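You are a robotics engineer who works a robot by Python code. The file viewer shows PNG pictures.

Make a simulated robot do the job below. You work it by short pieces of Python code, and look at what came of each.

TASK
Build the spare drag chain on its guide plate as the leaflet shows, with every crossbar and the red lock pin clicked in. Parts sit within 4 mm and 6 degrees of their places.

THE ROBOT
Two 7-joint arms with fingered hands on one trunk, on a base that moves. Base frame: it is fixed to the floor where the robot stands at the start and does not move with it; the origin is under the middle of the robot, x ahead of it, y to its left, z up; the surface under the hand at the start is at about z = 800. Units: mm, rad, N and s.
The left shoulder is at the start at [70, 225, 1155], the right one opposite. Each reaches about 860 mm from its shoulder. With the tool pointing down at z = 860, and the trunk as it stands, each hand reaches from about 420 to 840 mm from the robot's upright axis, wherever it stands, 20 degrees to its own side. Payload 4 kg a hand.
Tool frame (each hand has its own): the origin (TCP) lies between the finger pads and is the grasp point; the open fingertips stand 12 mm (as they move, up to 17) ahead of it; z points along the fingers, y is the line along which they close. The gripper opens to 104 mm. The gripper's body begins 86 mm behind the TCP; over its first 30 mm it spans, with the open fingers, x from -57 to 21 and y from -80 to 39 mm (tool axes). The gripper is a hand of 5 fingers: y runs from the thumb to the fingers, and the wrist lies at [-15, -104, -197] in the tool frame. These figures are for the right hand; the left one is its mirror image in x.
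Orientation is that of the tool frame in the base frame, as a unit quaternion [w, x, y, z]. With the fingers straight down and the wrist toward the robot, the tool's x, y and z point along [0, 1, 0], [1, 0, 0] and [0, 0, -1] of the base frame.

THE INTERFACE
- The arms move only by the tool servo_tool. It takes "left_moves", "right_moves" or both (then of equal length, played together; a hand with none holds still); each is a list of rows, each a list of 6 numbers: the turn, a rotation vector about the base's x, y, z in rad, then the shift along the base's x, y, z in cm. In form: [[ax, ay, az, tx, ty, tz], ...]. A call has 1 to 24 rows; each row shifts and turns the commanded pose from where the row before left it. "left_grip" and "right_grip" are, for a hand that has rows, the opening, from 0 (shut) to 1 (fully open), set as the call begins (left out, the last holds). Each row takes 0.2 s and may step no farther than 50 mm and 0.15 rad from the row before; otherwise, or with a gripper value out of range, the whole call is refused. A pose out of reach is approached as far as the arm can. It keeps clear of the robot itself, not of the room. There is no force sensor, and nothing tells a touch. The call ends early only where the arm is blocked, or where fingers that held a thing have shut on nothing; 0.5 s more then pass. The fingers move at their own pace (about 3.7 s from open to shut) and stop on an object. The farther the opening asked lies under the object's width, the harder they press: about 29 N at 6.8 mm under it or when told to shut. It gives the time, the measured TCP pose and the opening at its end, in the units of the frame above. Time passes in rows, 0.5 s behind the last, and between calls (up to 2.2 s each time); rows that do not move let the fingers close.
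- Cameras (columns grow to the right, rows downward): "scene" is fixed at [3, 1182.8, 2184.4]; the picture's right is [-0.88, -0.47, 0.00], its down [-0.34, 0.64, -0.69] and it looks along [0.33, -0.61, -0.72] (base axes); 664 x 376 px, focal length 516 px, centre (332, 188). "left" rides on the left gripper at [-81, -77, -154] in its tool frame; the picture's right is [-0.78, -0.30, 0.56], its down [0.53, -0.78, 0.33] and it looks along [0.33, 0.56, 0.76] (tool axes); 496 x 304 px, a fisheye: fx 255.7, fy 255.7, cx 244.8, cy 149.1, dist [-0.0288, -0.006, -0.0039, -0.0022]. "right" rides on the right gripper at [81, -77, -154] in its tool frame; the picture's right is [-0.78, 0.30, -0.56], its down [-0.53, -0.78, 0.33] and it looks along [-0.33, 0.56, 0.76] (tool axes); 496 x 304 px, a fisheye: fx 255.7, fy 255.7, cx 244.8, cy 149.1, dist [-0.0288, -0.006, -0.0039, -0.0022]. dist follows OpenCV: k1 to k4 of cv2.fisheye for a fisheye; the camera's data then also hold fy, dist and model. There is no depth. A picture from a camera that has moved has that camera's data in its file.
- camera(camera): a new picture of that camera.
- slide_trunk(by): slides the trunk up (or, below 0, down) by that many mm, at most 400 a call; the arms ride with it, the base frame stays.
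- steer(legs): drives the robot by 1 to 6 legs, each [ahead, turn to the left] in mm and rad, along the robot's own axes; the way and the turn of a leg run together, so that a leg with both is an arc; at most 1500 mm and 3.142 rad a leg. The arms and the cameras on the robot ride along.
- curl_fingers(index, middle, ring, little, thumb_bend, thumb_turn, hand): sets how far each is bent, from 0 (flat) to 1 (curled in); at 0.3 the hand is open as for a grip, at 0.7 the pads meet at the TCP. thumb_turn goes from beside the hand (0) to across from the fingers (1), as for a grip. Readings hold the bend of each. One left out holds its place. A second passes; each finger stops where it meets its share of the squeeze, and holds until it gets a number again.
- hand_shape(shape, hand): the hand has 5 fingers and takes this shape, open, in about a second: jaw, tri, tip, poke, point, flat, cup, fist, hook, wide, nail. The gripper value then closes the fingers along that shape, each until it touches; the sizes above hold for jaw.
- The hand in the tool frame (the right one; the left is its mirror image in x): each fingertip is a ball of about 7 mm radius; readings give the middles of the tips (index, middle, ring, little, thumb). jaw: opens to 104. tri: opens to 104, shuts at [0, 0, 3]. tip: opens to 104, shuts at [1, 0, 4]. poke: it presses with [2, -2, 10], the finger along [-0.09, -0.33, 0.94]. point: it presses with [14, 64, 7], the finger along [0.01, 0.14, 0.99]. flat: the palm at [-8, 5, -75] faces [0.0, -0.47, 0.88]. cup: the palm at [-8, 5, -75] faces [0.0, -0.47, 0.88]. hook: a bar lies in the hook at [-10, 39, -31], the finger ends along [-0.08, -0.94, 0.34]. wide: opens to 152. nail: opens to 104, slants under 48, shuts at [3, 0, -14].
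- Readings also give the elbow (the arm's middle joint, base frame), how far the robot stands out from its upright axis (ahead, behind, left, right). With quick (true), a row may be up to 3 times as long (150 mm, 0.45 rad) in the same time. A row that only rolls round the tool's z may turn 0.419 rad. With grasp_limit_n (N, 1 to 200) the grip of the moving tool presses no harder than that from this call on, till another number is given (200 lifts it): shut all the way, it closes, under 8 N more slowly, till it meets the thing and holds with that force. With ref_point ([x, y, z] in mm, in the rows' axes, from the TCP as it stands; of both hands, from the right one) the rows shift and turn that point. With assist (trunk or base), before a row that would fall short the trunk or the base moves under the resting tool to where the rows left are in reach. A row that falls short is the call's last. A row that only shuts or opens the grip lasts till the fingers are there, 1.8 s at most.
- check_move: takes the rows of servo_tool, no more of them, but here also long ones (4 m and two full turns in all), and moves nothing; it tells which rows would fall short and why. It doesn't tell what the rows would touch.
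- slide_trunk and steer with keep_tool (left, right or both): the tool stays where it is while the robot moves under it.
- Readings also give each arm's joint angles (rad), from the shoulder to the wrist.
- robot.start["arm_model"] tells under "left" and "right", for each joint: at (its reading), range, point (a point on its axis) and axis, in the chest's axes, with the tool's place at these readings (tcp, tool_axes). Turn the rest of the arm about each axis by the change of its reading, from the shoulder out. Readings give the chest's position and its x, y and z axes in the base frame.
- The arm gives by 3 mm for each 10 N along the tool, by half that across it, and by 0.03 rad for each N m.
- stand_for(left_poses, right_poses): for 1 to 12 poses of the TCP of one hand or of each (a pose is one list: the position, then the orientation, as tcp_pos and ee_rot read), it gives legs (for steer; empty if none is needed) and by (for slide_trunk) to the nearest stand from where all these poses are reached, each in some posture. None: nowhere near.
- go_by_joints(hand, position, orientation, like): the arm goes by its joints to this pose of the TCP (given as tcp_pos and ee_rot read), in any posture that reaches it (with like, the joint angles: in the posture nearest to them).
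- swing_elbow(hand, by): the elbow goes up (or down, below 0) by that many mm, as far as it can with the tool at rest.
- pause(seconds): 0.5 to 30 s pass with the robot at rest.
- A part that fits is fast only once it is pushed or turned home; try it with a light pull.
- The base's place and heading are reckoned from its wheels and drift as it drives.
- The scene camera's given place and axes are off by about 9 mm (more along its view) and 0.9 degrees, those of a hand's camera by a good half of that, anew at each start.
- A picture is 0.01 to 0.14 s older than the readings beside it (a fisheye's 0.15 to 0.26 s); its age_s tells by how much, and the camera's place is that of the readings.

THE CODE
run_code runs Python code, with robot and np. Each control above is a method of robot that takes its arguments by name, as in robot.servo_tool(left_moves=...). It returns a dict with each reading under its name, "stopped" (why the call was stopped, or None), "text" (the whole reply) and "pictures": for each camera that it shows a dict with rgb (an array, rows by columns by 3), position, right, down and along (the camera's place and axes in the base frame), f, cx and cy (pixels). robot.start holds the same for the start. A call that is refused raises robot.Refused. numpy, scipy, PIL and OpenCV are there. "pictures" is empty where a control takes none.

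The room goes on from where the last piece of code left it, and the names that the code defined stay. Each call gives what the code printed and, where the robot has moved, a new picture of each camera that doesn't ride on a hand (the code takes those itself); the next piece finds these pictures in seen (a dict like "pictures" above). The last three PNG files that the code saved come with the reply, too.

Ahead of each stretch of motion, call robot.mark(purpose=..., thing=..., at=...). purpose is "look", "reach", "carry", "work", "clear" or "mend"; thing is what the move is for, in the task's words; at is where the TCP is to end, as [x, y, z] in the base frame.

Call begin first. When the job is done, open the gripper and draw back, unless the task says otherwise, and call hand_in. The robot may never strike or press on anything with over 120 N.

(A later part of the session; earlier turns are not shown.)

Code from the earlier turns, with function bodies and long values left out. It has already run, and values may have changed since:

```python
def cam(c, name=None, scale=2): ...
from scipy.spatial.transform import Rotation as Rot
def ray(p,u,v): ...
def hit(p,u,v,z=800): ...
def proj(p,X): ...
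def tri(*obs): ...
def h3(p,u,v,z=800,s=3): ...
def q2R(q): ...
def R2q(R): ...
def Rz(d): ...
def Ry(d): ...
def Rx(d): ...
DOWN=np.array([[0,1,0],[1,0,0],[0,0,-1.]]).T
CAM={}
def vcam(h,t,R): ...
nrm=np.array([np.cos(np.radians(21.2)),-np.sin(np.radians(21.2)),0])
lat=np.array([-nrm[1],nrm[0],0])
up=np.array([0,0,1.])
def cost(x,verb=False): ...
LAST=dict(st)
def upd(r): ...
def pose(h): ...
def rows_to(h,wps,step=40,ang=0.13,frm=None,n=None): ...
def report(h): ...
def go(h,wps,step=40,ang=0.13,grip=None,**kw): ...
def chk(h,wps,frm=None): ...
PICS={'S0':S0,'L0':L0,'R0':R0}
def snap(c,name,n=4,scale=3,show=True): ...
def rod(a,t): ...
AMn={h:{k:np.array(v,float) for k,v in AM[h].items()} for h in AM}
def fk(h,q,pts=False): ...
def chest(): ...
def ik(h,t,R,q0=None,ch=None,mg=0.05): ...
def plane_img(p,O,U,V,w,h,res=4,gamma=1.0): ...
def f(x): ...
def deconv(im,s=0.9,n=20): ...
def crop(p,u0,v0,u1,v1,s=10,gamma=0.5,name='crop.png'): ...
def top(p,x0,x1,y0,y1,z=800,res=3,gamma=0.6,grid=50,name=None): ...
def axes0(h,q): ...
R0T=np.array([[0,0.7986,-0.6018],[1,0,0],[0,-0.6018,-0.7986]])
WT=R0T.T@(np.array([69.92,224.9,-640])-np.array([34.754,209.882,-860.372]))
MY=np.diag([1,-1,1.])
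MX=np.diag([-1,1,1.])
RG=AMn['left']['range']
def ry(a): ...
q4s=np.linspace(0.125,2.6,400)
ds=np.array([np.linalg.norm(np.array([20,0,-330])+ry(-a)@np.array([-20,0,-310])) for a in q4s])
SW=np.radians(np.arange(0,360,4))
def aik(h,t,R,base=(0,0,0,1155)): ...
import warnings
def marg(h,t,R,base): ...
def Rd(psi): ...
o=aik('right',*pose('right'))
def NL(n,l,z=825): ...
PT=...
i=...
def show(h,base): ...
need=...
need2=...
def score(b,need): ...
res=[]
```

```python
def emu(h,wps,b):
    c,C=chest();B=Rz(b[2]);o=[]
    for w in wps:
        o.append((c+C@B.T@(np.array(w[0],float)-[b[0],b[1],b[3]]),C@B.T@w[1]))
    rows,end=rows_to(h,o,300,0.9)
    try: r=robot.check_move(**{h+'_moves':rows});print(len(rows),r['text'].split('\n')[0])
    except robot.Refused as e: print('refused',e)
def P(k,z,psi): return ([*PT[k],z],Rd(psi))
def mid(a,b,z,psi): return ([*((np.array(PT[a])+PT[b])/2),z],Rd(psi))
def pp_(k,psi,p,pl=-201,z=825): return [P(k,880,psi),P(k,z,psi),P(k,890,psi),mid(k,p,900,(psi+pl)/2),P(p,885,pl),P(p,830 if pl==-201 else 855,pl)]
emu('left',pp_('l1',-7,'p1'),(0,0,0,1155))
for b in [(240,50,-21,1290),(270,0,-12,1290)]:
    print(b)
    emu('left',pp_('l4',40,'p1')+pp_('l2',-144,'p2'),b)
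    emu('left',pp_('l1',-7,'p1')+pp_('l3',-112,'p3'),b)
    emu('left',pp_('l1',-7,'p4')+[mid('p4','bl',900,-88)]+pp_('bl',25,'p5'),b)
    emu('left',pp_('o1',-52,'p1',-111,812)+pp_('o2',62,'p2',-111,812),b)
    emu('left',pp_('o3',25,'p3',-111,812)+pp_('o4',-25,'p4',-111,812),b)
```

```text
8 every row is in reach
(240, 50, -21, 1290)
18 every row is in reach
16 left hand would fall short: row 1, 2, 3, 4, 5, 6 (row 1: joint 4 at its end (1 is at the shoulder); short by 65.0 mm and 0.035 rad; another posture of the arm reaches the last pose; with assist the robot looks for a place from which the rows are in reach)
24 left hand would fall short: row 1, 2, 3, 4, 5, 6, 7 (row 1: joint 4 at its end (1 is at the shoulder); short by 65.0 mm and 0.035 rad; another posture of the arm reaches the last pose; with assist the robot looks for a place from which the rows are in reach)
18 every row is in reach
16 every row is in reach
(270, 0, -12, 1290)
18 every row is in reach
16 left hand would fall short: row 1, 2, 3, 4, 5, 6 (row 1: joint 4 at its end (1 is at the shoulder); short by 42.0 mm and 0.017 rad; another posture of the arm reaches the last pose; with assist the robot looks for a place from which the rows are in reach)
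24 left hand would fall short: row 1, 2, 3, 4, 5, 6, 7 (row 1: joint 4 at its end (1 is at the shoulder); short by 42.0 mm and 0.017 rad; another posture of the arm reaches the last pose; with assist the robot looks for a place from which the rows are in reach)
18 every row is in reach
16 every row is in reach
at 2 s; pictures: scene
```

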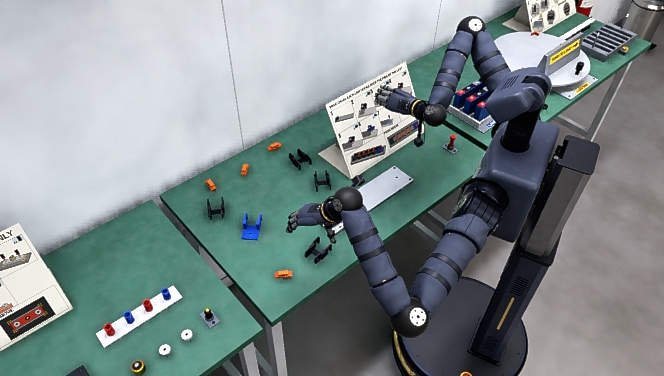

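```python
robot.mark(purpose='reach',thing='first chain link',at=[499,305,822])
r=upd(robot.hand_shape(shape='tri',hand='left'));print(r['left_fingertips'],r['left_bend'],r['left_opening'])
snap('left','L2',n=8,show=False)
r=go('left',[([482,345,955],Rd(-4))],grip=0.8);print(r['left_fingertips'],r['left_bend'])
snap('left','L3',n=8)
r=go('left',[([499,305,875],Rd(-7))],step=30);print(r['left_fingertips'],r['left_bend'])
p=snap('left','L4',n=8);print(p['age_s'],p['position'],vcam('left',*pose('left'))['position'])
```

```text
[[-8.1, 58.1, 3.3], [8.5, 58.0, 4.7], [25.2, -8.5, -50.4], [35.7, -10.3, -55.3], [-0.3, -59.6, 2.4]] [0.31, 0.3, 0.92, 0.92, 0.3, 0.97] 102.0
left t 4.5 pos [482.4 343.6 955.9] err [ 0.4 -1.4  0.9] rot err deg [0.168 0.156 0.352] open 84.5 stopped None
[[-8.2, 48.0, 4.1], [8.8, 49.3, 4.0], [24.8, -6.4, -54.8], [35.7, -8.5, -62.2], [0.1, -48.9, 3.1]] [0.38, 0.38, 0.95, 0.96, 0.37, 0.98]
left t 5.8 pos [497.8 305.9 875.4] err [-1.2  0.9  0.4] rot err deg [ 0.162 -0.01   0.191] open 84.0 stopped None
[[-8.2, 48.0, 4.1], [8.8, 49.3, 4.0], [24.8, -6.4, -54.8], [35.7, -8.5, -62.2], [0.1, -48.9, 3.1]] [0.38, 0.38, 0.95, 0.96, 0.38, 0.98]
0.197 [ 411.5  235.1 1029.9] [ 410.684  233.153 1029.255]
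at 6 s; pictures: scene, L3.png, L4.png
```

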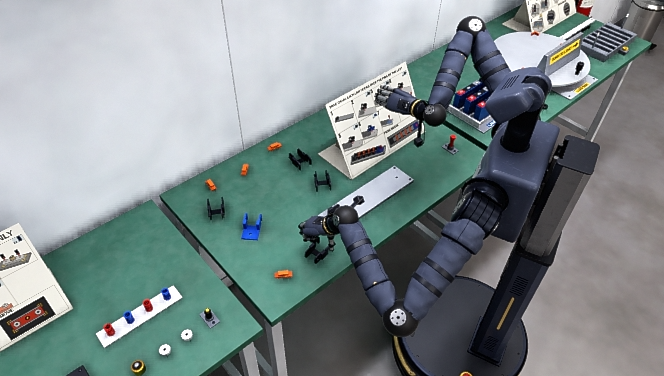

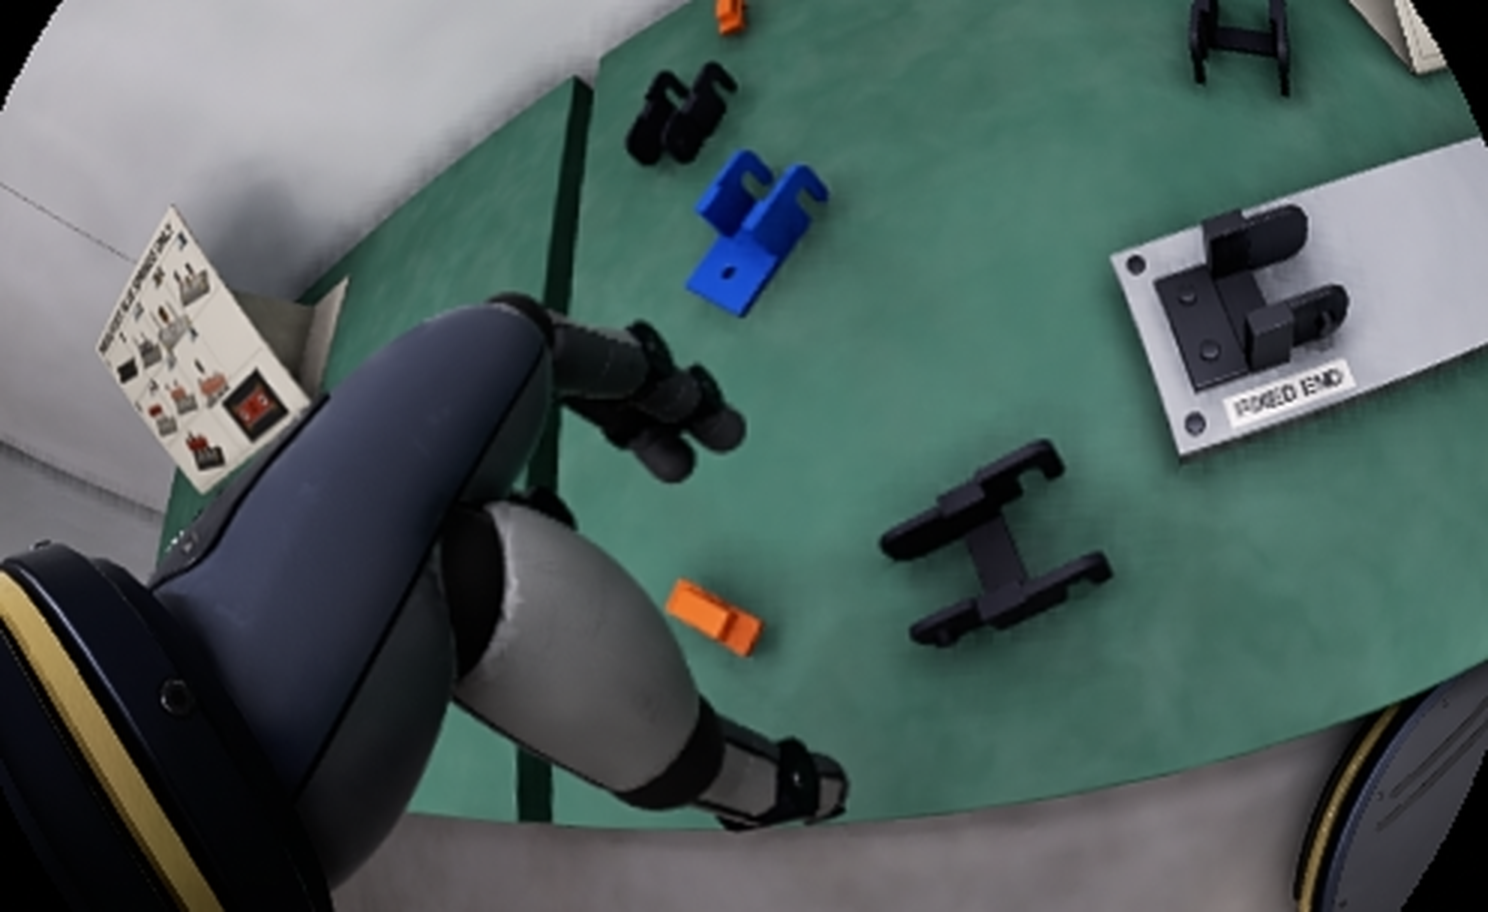

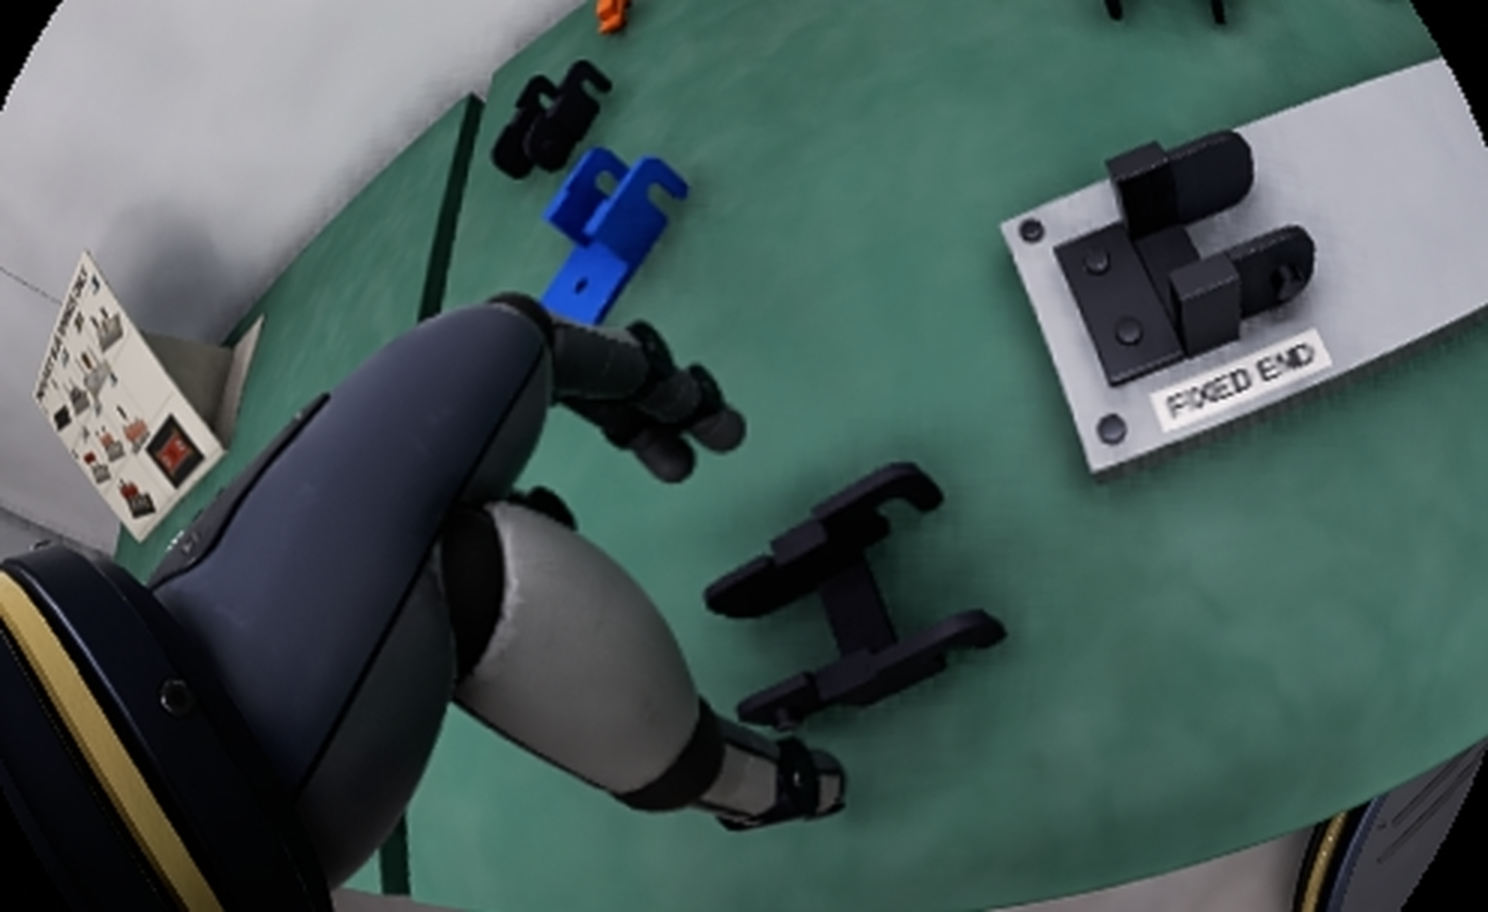

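```python
def camR(p): 
    A=np.stack([p['right'],p['down'],p['along']],1);U,_,V=np.linalg.svd(A);return U@V
NOM=np.array([-81,-77,-154.])
for k in ('L0','L1','L2','L3','L4'):
    p=PICS[k];R=camR(p)@CAM['left']['ax'].T;t=p['position']-R@NOM
    print(k,p['position'],t,np.degrees(Rot.from_matrix(R@DOWN.T).as_rotvec()), (p['tcp'][0],np.degrees(Rot.from_matrix(p['tcp'][1]@DOWN.T).as_rotvec())) if 'tcp' in p else '')
r=robot.camera(camera='left');print(r['text'])
snap('left','L4',n=24,show=False)
crop(PICS['L4'],225,145,345,255,13,0.42,'a.png');crop(PICS['L4'],325,35,455,165,12,0.45,'b.png');crop(PICS['L4'],155,0,240,112,13,0.5,'c.png');
```

```text
L0 [ 377.3  326.2 1210.6] [ 454.192  406.867 1056.378] [-0.081  0.081 -0.081] 
L1 [ 377.5  326.2 1210.5] [ 454.387  406.846 1056.265] [-0.084  0.088 -0.091] (array([ 455.3,  408. , 1056.2]), array([-0.081,  0.081, -0.081]))
L2 [ 377.3  326.4 1210.5] [ 454.17   407.076 1056.272] [-0.085  0.082 -0.067] (array([ 455.2,  408.2, 1056.2]), array([-0.081,  0.081, -0.081]))
L3 [ 399.6  267.5 1109.9] [481.187 343.693 955.815] [ 0.121  0.182 -3.702] (array([482.4, 343.6, 955.9]), array([ 0.162,  0.162, -3.648]))
L4 [ 411.5  235.1 1029.9] [497.06  306.434 875.644] [-0.01   0.171 -6.782] (array([497.8, 305.9, 875.4]), array([ 0.162,  0.   , -6.809]))
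taken
at 6 s; pictures: a.png, b.png, c.png
```

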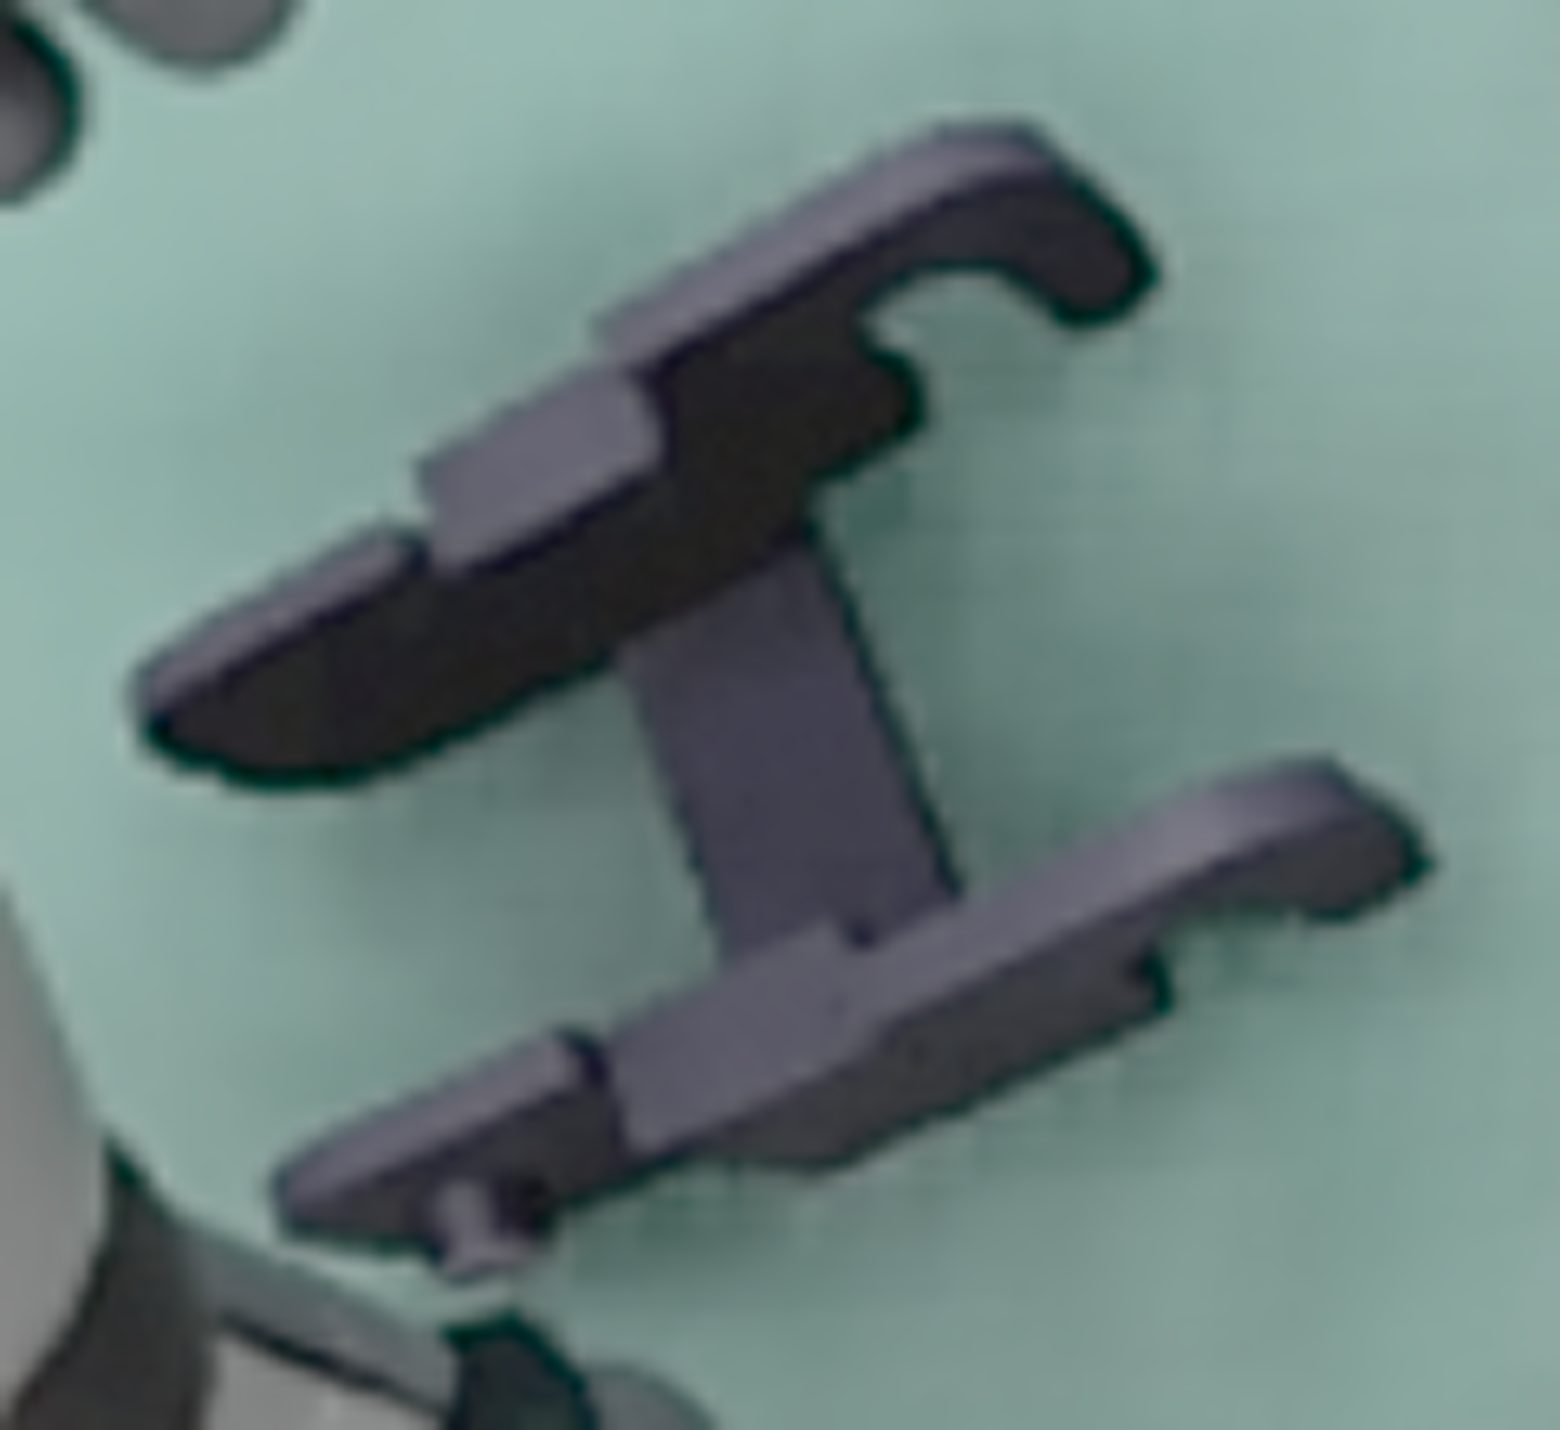

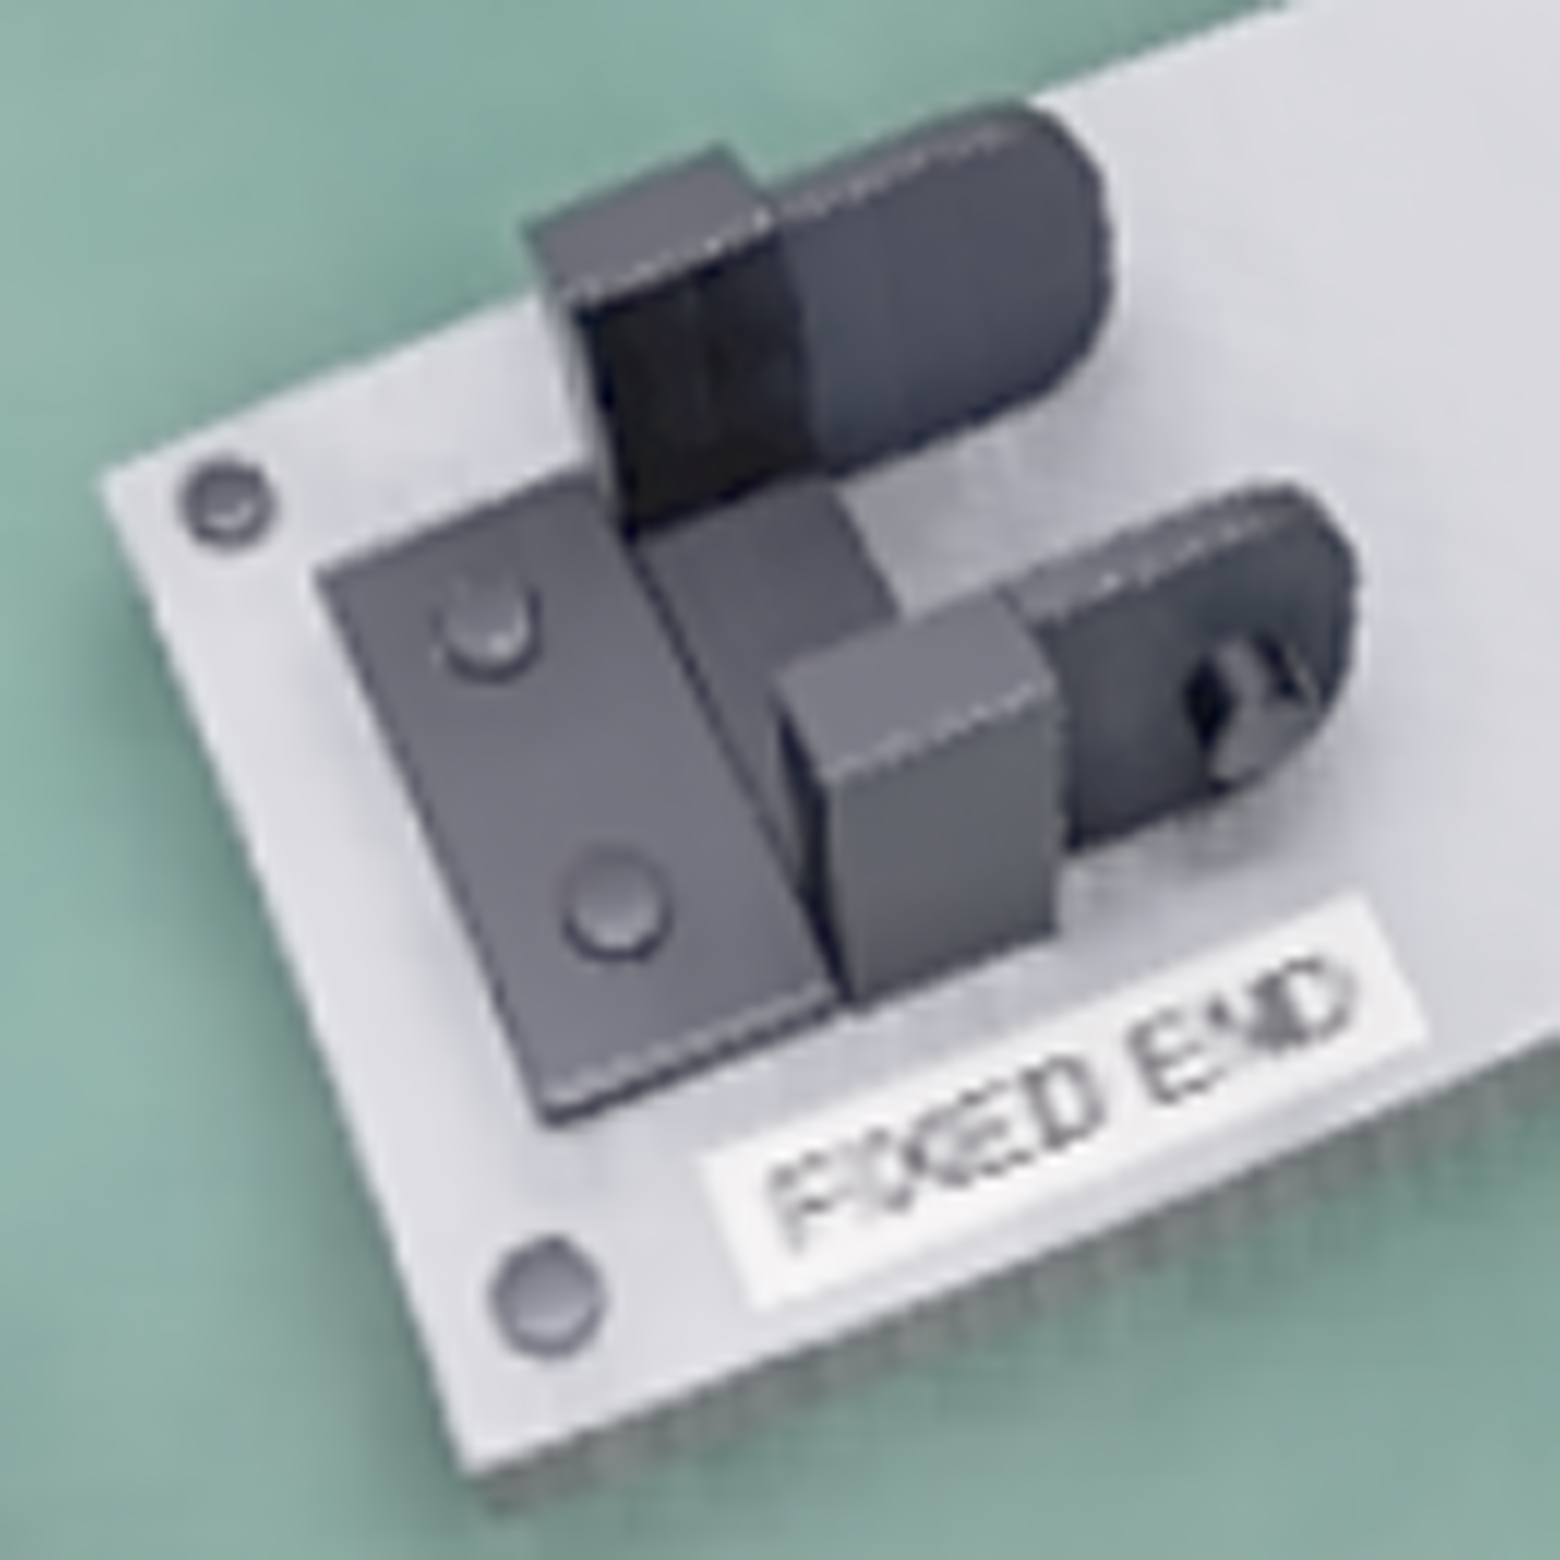

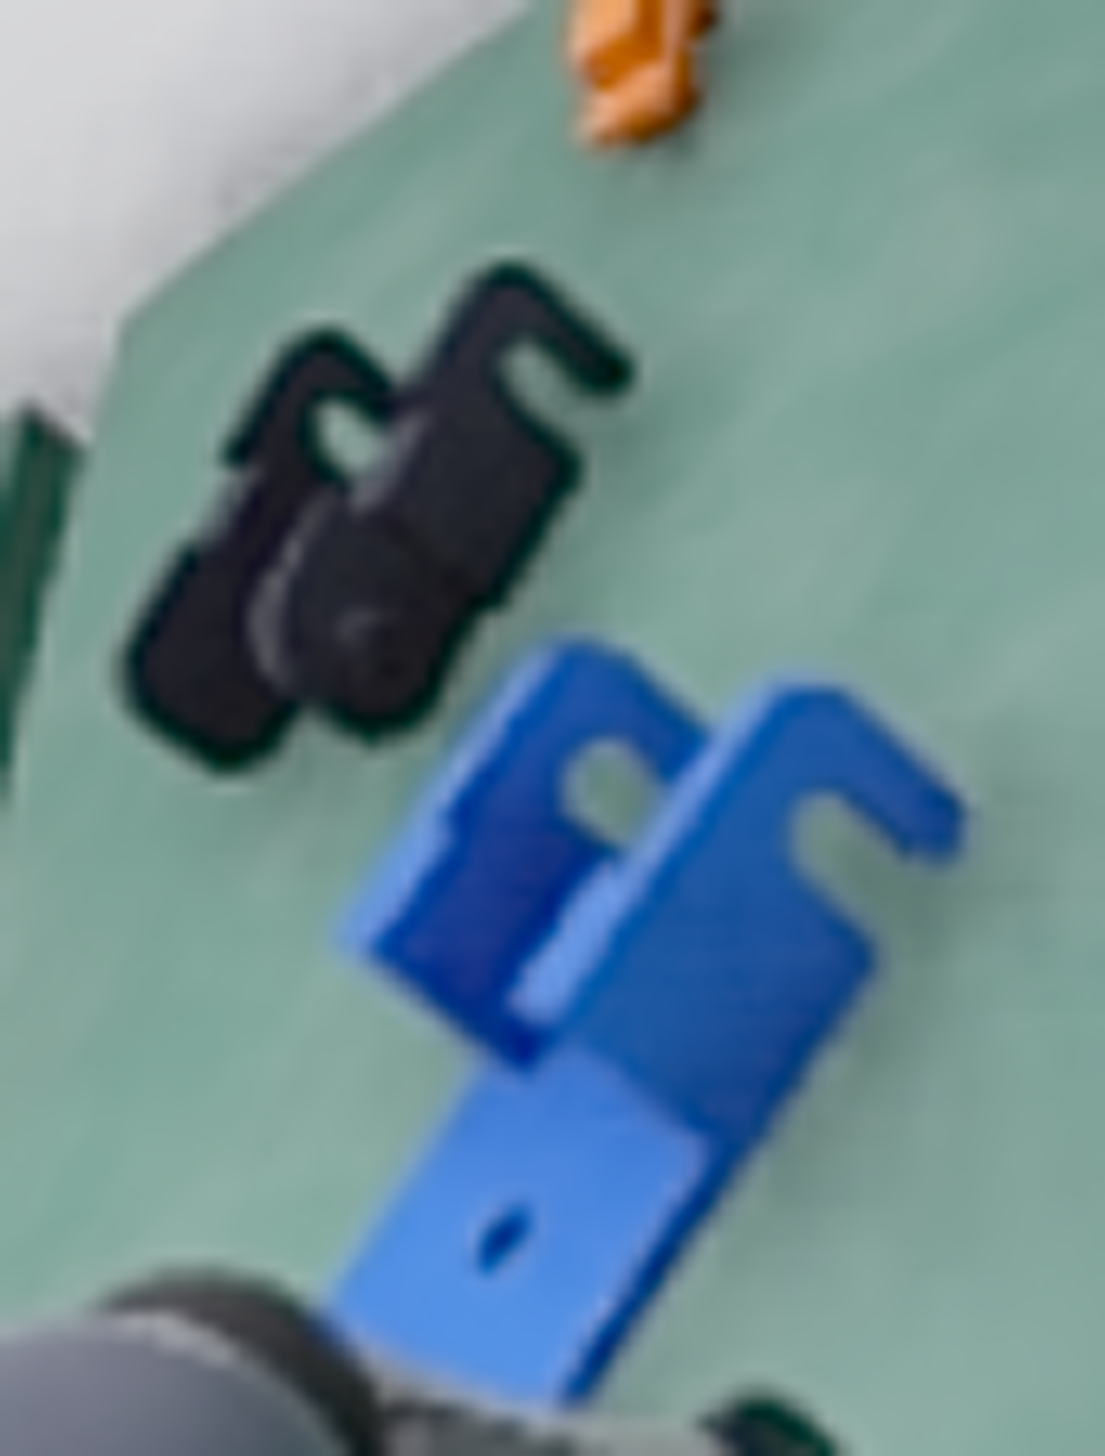

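```python
src='''
import numpy as np, cv2
from PIL import Image
from scipy.spatial.transform import Rotation as Rot
from scipy.ndimage import map_coordinates, gaussian_filter
def arc(cx,cz,r,a0,a1,n): 
    return [(cx+r*np.cos(a),cz+r*np.sin(a)) for a in np.radians(np.linspace(a0,a1,n))]
def prism(poly,ax,a0,a1):
    return (np.array(poly,float),ax,min(a0,a1),max(a0,a1))
def box(x0,x1,y0,y1,z0,z1): return prism([(x0,z0),(x1,z0),(x1,z1),(x0,z1)],1,y0,y1)
def cyl(c0,c1,r,ax,a0,a1,n=12): return prism(arc(c0,c1,r*1.017,0,360,n+1)[:-1],ax,a0,a1)
OA={0:[1,2],1:[0,2],2:[0,1]}
def verts(prs):
    V=[]
    for poly,ax,a0,a1 in prs:
        n=len(poly);v=np.zeros((2*n,3));v[:n,OA[ax]]=poly;v[n:,OA[ax]]=poly;v[:n,ax]=a0;v[n:,ax]=a1;V.append(v)
    return np.concatenate(V)
def edges(prs):
    E=[];o=0
    for poly,ax,a0,a1 in prs:
        n=len(poly)
        for i in range(n): E+=[(o+i,o+(i+1)%n),(o+n+i,o+n+(i+1)%n),(o+i,o+n+i)]
        o+=2*n
    return np.array(E)
def cast(prs,o,D):
    T=np.full(len(D),np.inf);N=np.zeros((len(D),3))
    for poly,ax,a0,a1 in prs:
        oa=OA[ax];A=poly;B=np.roll(poly,-1,0);e=B-A;o2=o[oa];d2=D[:,oa]
        a=a0 if o[ax]<a0 else a1
        t=(a-o[ax])/D[:,ax];q=o2+t[:,None]*d2
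        c=((A[None,:,1]>q[:,1:2])!=(B[None,:,1]>q[:,1:2]))&(q[:,0:1]<A[None,:,0]+(q[:,1:2]-A[None,:,1])*e[None,:,0]/(e[None,:,1]+1e-12))
        m=(c.sum(1)%2==1)&(t>0)&(t<T);T[m]=t[m];n=np.zeros(3);n[ax]=1;N[m]=n
        den=d2[:,0:1]*e[None,:,1]-d2[:,1:2]*e[None,:,0]+1e-12;w=A-o2
        t=(w[:,0]*e[:,1]-w[:,1]*e[:,0])[None]/den;s=(w[None,:,0]*d2[:,1:2]-w[None,:,1]*d2[:,0:1])/den
        z=o[ax]+t*D[:,ax:ax+1];t=np.where((s>=0)&(s<=1)&(z>=a0)&(z<=a1)&(t>0),t,np.inf)
        j=t.argmin(1);t=t.min(1);m=t<T;T[m]=t[m]
        en=np.zeros((len(e),3));en[:,oa[0]]=e[:,1];en[:,oa[1]]=-e[:,0];en/=np.linalg.norm(en,axis=1)[:,None]+1e-12
        N[m]=en[j[m]]
    N*=-np.sign((N*D).sum(1))[:,None]
    return T,N
KD=np.array([-0.0288,-0.006,-0.0039,-0.0022])
def fproj(X,K):
    r=np.hypot(X[...,0],X[...,1])+1e-12;t=np.arctan2(r,X[...,2]);t2=t*t
    td=t*(1+t2*(KD[0]+K[3]+t2*(KD[1]+t2*(KD[2]+t2*KD[3]))))*K[0]/r
    return np.stack([K[1]+td*X[...,0],K[2]+td*X[...,1]],-1)
def fray(uv,K):
    x=(uv[...,0]-K[1])/K[0];y=(uv[...,1]-K[2])/K[0];td=np.hypot(x,y)+1e-12
    t=np.linspace(0,1.4,2000);t2=t*t;t=np.interp(td,t*(1+t2*(KD[0]+K[3]+t2*(KD[1]+t2*(KD[2]+t2*KD[3])))),t)
    return np.stack([np.sin(t)*x/td,np.sin(t)*y/td,np.cos(t)],-1)
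def rv(a,b,c): return cv2.Rodrigues(np.radians(np.array([a,b,c],float)))[0]
class Rec(dict):
    log=None
    def __getitem__(s,k):
        if s.log is not None: s.log.add(k)
        return dict.__getitem__(s,k)
'''
exec(src)
PV=Rec();PRI={}
def par(k,v,s): PV[k]=float(v);PRI[k]=(float(v),s)
for k,v in dict(a=10,y0=18,y1=28,ti=4,to=4,Hb=36,Ho=40,Hi=38,zi=2,zo=1,xi=42,xo=42,ri=12,ro=8,sw=6.5,st=20,xs=28,xp=28,zp=20,rp=4,yp=28,tf=4,ni=12,no=11,fH=40,fL=38,ft=4,
    pw=50,px0=50,px1=358,pt=10,sx0=40,sx1=348,sy=40,sr=4,sh=1.5,bL=50,bh=32,bhr=5,bt=4,bH=40,
    cl=29,cw=10,cz0=6,cz1=11,crl=17,crw=5,crz=22,cpl=17,cpw=8).items(): par(k,v,3)
def inner(P,s,notch=True):
    xi,ri,Hi,zi=P['xi'],P['ri'],P['Hi'],P['zi']
    poly=[(P['a'],zi)]+arc(xi-ri,zi+ri,ri,-90,0,5)+arc(xi-ri,Hi-ri,ri,0,90,5)+([(P['ni'],Hi),(P['ni'],P['Hb']-0.5),(P['a'],P['Hb']-0.5)] if notch else [(P['a'],Hi)])
    return [prism(poly,1,s*P['y0'],s*(P['y0']+P['ti'])),cyl(P['xp'],P['zp'],P['rp'],1,s*(P['y0']+P['ti']),s*P['yp'],10)]
def outer(P,s,notch=True):
    xo,ro,Ho,zo,xs,sw=P['xo'],P['ro'],P['Ho'],P['zo'],P['xs'],P['sw']
    poly=[(-P['a'],zo)]+([(-P['a'],P['Hb']-0.5),(-P['no'],P['Hb']-0.5),(-P['no'],Ho)] if notch else [(-P['a'],Ho)])+arc(-xo+ro,Ho-ro,ro,90,180,5)+[(-xo,zo),(-xs-sw,zo)]+arc(-xs,P['st'],sw,180,0,7)+[(-xs+sw,zo)]
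    return [prism(poly,1,s*P['y1'],s*(P['y1']-P['to']))]
def midb(P,H): return [box(-P['a'],P['a'],s*P['y0'],s*P['y1'],0,H) for s in (1,-1)]+[box(-P['a'],P['a'],-P['y0'],P['y0'],0,P['tf'])]
def m_link(P): return midb(P,P['Hb'])+inner(P,1)+inner(P,-1)+outer(P,1)+outer(P,-1)
def m_blue(P): return midb(P,P['bH'])+outer(P,1,False)+outer(P,-1,False)+[box(P['a'],P['bL'],-P['y1'],P['y1'],0,P['bt'])]
def m_fixed(P): return midb(P,P['fH'])+inner(P,1,False)+inner(P,-1,False)+[box(-P['fL'],-P['a'],-P['y1'],P['y1'],0,P['ft'])]+[cyl(x,y,P['sr'],2,0,P['sh']) for x in (-P['sx0'],P['sx1']) for y in (P['sy'],-P['sy'])]
def m_plate(P): return [box(-P['px0'],P['px1'],-P['pw'],P['pw'],-P['pt'],0)]
def m_bar(P): return [box(-P['cw'],P['cw'],-P['cl'],P['cl'],P['cz0'],P['cz1']),box(-P['crw'],P['crw'],-P['crl'],P['crl'],P['cz1'],P['crz']),box(-P['cpw'],P['cpw'],-P['cpl'],P['cpl'],0,P['cz0'])]
MOD=dict(link=m_link,blue=m_blue,fixed=m_fixed,plate=m_plate,bar=m_bar)
par('zt',800,10)
for h in ('left','right'):
    for c in 'xyz': par(h+'_m'+c,0,3.5);par(h+'_r'+c,0,0.4)
    par(h+'_f',255.7,0.3);par(h+'_cx',244.8,0.4);par(h+'_cy',149.1,0.4);par(h+'_k',0,0.001)
NOMC={'left':np.array([-81,-77,-154.]),'right':np.array([81,-77,-154.])}
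for h in CAM:
    U,_,V=np.linalg.svd(CAM[h]['ax']);CAM[h]['ax']=U@V
OBJ={}
def add_obj(n,typ,x,y,yaw,on='table'):
    par(n+'.x',x,20);par(n+'.y',y,20);par(n+'.a',yaw,10);OBJ[n]=dict(typ=typ,on=on,pn=n)
def opose(P,n):
    o=OBJ[n];k=o['pn']
    if o['on']=='free':
        return np.array([P[k+'.x'],P[k+'.y'],P[k+'.z']]),rv(0,0,P[k+'.a'])@rv(P[k+'.rx'],P[k+'.ry'],0)
    return np.array([P[k+'.x'],P[k+'.y'],P['zt']+(P['pt'] if o['on']=='plate' else 0)]),rv(0,0,P[k+'.a'])
VIEW={}
def add_view(k,objs,mask=None,h='left',tcp=None,sp=0.6,sr=0.12):
    p=PICS[k];R=camR(p)@CAM[h]['ax'].T;t=p['position']-R@NOMC[h]
    tc=tcp or p['tcp'];t=(t+tc[0])/2
    for c in 'xyz': par(k+'.d'+c,0,sp);par(k+'.r'+c,0,sr)
    im=np.clip(np.asarray(p['rgb'],np.float32)/255,0,1)**0.8*255
    VIEW[k]=dict(t=t,R=R,h=h,objs=list(objs),mask=mask,im=im,cor={})
def tpose(P,k):
    v=VIEW[k];return v['t']+[P[k+'.dx'],P[k+'.dy'],P[k+'.dz']],rv(P[k+'.rx'],P[k+'.ry'],P[k+'.rz'])@v['R']
def mount(P,h): return NOMC[h]+[P[h+'_mx'],P[h+'_my'],P[h+'_mz']],rv(P[h+'_rx'],P[h+'_ry'],P[h+'_rz'])@CAM[h]['ax']
def Kof(P,h): return (P[h+'_f'],P[h+'_cx'],P[h+'_cy'],P[h+'_k'])
def cpose(P,k):
    h=VIEW[k]['h'];t,R=tpose(P,k);m,M=mount(P,h);return t+R@m,R@M,Kof(P,h)
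def o2c(P,k,n):
    c,C,K=cpose(P,k)
    if OBJ[n]['on']=='tool':
        q=OBJ[n]['pn'];tt,TR=tpose(P,k);t=tt+TR@np.array([P[q+'.x'],P[q+'.y'],P[q+'.z']]);R=TR@rv(P[q+'.rx'],P[q+'.ry'],P[q+'.rz'])@OBJ[n]['R0']
    else: t,R=opose(P,n)
    return C.T@(t-c),C.T@R,K
def scene_cast(k,uv):
    T=np.full(len(uv),np.inf);N=np.zeros((len(uv),3));I=np.full(len(uv),-1)
    for i,n in enumerate(VIEW[k]['objs']):
        t,R,K=o2c(PV,k,n);prs=MOD[OBJ[n]['typ']](PV);D=fray(uv,K)@R;o=-R.T@t
        V=verts(prs);c=(V.min(0)+V.max(0))/2;rad=np.linalg.norm(V-c,axis=1).max()
        s=np.where(np.linalg.norm(np.cross(c-o,D),axis=1)<rad)[0]
        if not len(s): continue
        a,b=cast(prs,o,D[s]);m=a<T[s];T[s[m]]=a[m];N[s[m]]=b[m]@R.T;I[s[m]]=i
    return T,N,I
def samples(k,n,sp=1.5,wide=1.6):
    t,R,K=o2c(PV,k,n);prs=MOD[OBJ[n]['typ']](PV);V=verts(prs)@R.T+t;E=edges(prs);uv=fproj(V,K)
    L=np.linalg.norm(uv[E[:,0]]-uv[E[:,1]],axis=1);cnt=np.clip(np.round(L/sp),0,200).astype(int)
    ei=np.repeat(np.arange(len(E)),cnt)
    if not len(ei): return None
    s=np.concatenate([(np.arange(c)+.5)/c for c in cnt if c]);i,j=E[ei,0],E[ei,1]
    X=V[i]*(1-s[:,None])+V[j]*s[:,None];u=fproj(X,K);d=fproj(X+1e-3*(V[j]-V[i]),K)-u;d/=np.linalg.norm(d,axis=1)[:,None]+1e-15;nn=np.c_[-d[:,1],d[:,0]]
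    ok=(u[:,0]>3)&(u[:,0]<492)&(u[:,1]>3)&(u[:,1]<300)&(np.hypot(u[:,0]-245,u[:,1]-149)<262)&(X[:,2]>0.3*np.linalg.norm(X,axis=1))
    if VIEW[k]['mask'] is not None: ok&=VIEW[k]['mask'][np.clip(u[:,1].round().astype(int),0,303),np.clip(u[:,0].round().astype(int),0,495)]==0
    i,j,s,X,u,nn=[a[ok] for a in (i,j,s,X,u,nn)];m=len(s)
    if not m: return None
    T,N,I=scene_cast(k,np.concatenate([u+nn*o for o in (-0.08,0.08,-wide,wide)]));T=T.reshape(4,m);N=N.reshape(4,m,3);I=I.reshape(4,m)
    dist=np.linalg.norm(X,axis=1);me=VIEW[k]['objs'].index(n)
    vis=(np.minimum(np.abs(T[0]-dist),np.abs(T[1]-dist))<0.8)&((I[0]==me)|(I[1]==me))
    col=np.array([{'link':0,'fixed':0,'blue':1,'plate':2,'bar':3}.get(OBJ[q]['typ'],5) for q in VIEW[k]['objs']]+[4])[I]
    sil=col[0]!=col[1];cre=(~sil)&((N[0]*N[1]).sum(1)<0.5)
    clean_s=(col[0]==col[2])&(col[1]==col[3]);clean_c=clean_s&((N[0]*N[2]).sum(1)>0.8)&((N[1]*N[3]).sum(1)>0.8)
    ok=vis&(sil|cre)
    return dict(i=i[ok],j=j[ok],s=s[ok],u=u[ok],n=nn[ok],sil=sil[ok],good=((sil&clean_s)|(cre&clean_c))[ok])
def match(k,rng=3,objs=None):
    v=VIEW[k];offs=np.arange(-rng-1,rng+1.01,0.25)
    for n in objs or v['objs']:
        v['cor'].pop(n,None)
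        if n in v.get('skip',()): continue
        S=samples(k,n)
        if S is None: continue
        S={a:b[S['good']] for a,b in S.items()}
        if not len(S['s']): continue
        q=(S['u'][:,None]+S['n'][:,None]*offs[None,:,None]).astype(np.float32)
        pr=cv2.remap(v['im'],q[...,0],q[...,1],cv2.INTER_CUBIC)
        g=np.linalg.norm(pr[:,4:]-pr[:,:-4],axis=2);oo=offs[2:-2]
        pk=(g[:,1:-1]>=g[:,2:])&(g[:,1:-1]>=g[:,:-2]);sc=np.where(pk,g[:,1:-1]*np.exp(-0.5*(oo[1:-1]/(rng*0.8))**2),0)
        b=sc.argmax(1)+1;r=np.arange(len(b));g0,g1,g2=g[r,b-1],g[r,b],g[r,b+1]
        off=oo[b]+0.25*0.5*(g0-g2)/(g0-2*g1+g2-1e-9)
        ok=(sc.max(1)>0)&(g1>np.where(S['sil'],14,10))&(np.abs(off)<=rng)
        w=np.where(S['sil'],1.0,0.6)*np.clip(g1/35,0.3,1)*(0.6 if OBJ[n]['typ']=='plate' else 1)
        if ok.sum()>3: v['cor'][n]=dict(i=S['i'][ok],j=S['j'][ok],s=S['s'][ok][:,None],n=S['n'][ok],q=(S['u']+S['n']*off[:,None])[ok],w=w[ok])
def resid(k,n):
    c=VIEW[k]['cor'][n];t,R,K=o2c(PV,k,n);V=verts(MOD[OBJ[n]['typ']](PV))
    return ((fproj((V[c['i']]*(1-c['s'])+V[c['j']]*c['s'])@R.T+t,K)-c['q'])*c['n']).sum(1)
EXTRA=[]
def solve(views,free,it=2,sig=0.6,hub=0.6):
    names=[k for k in PV if free(k)];ix={k:i for i,k in enumerate(names)}
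    for _ in range(it):
        H=np.diag([1/PRI[k][1]**2 for k in names]);g=np.array([(PV[k]-PRI[k][0])/PRI[k][1]**2 for k in names])
        blocks=[((lambda k=k,n=n:resid(k,n)),VIEW[k]['cor'][n]['w']/sig,True) for k in views for n in VIEW[k]['cor']]+[(f,1.,False) for f in EXTRA]
        for f,w,rob in blocks:
            PV.log=set();r=f();dep=[a for a in PV.log if a in ix];PV.log=None
            if not dep: continue
            w=w/np.sqrt(1+(r/hub)**2) if rob else np.ones(len(r))
            J=np.zeros((len(r),len(dep)))
            for c,a in enumerate(dep):
                o=PV[a];PV[a]=o+1e-4;J[:,c]=(f()-r)/1e-4;PV[a]=o
            J*=w[:,None];ii=[ix[a] for a in dep];H[np.ix_(ii,ii)]+=J.T@J;g[ii]+=J.T@(r*w)
        d=np.linalg.solve(H,-g)
        for k,x in zip(names,d): PV[k]=PV[k]+x
    global SD;SD=dict(zip(names,np.sqrt(np.diag(np.linalg.inv(H)))))
def fit(views,free,rngs=(4,3,2,1.5)):
    for r in rngs:
        for k in views: match(k,r)
        solve(views,free,hub=max(0.4,r/4))
    for k in views: print(k,{n:(len(c['w']),round(float(np.median(np.abs(resid(k,n)))),2)) for n,c in VIEW[k]['cor'].items()})
def overlay(k,box=None,s=None,gamma=0.45,name='ov.png',objs=None,pad=8,size=1100,draw=True):
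    SS=[(n,samples(k,n,0.7)) for n in VIEW[k]['objs']];SS=[(n,S) for n,S in SS if S is not None and len(S['u'])]
    if box is None:
        U=np.concatenate([S['u'] for n,S in SS if objs is None or n in objs]);box=[max(0,int(U[:,0].min()-pad)),max(0,int(U[:,1].min()-pad)),min(496,int(U[:,0].max()+pad)),min(304,int(U[:,1].max()+pad))]
    s=s or max(2,int(size/max(box[2]-box[0],box[3]-box[1])))
    im=crop(PICS[k],*box,s,gamma,None).copy()
    for n,S in SS if draw else []:
        for u,sl in zip(S['u'],S['sil']): cv2.circle(im,(int((u[0]-box[0]+.5)*s),int((u[1]-box[1]+.5)*s)),1,(255,0,0) if sl else (255,255,0),-1)
    if name: Image.fromarray(im).save(name)
    return im
def pv(*ks): print({k:(round(PV[k],2),round(float(SD.get(k,0)),2)) for k in PV if any(k==a or (a[-1] in '._' and k.startswith(a)) for a in ks)})
add_obj('fx','fixed',522,152,-111.2,'plate');OBJ['pl']=dict(typ='plate',on='plate',pn='fx')
add_obj('l1','link',501,305,83);add_obj('l2','link',638,20,-54);add_obj('l3','link',772,-42,-22);add_obj('l4','link',900,315,130);add_obj('bl','blue',755,316,115)
add_obj('o1','bar',552,435,128)
def pmask(*polys):
    m=np.zeros((304,496),np.uint8)
    for p in polys: cv2.fillPoly(m,[(np.array(p)/3).astype(np.int32)],1)
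    return cv2.dilate(m,np.ones((5,5),np.uint8))
MO=pmask([(0,540),(150,560),(260,410),(420,320),(500,288),(560,310),(650,320),(720,370),(750,430),(690,485),(580,490),(680,640),(720,700),(850,760),(862,860),(800,865),(620,800),(470,700),(340,912),(0,912)])
for k in ('L1','L3','L4'): add_view(k,['fx','pl','l1','l2','l4','bl']+(['o1'] if k!='L4' else []),MO)
overlay('L4',[150,0,496,260],5,name='a.png');overlay('L1',[240,0,496,210],6,name='b.png');
```

```text
at 6 s; pictures: a.png, b.png
```

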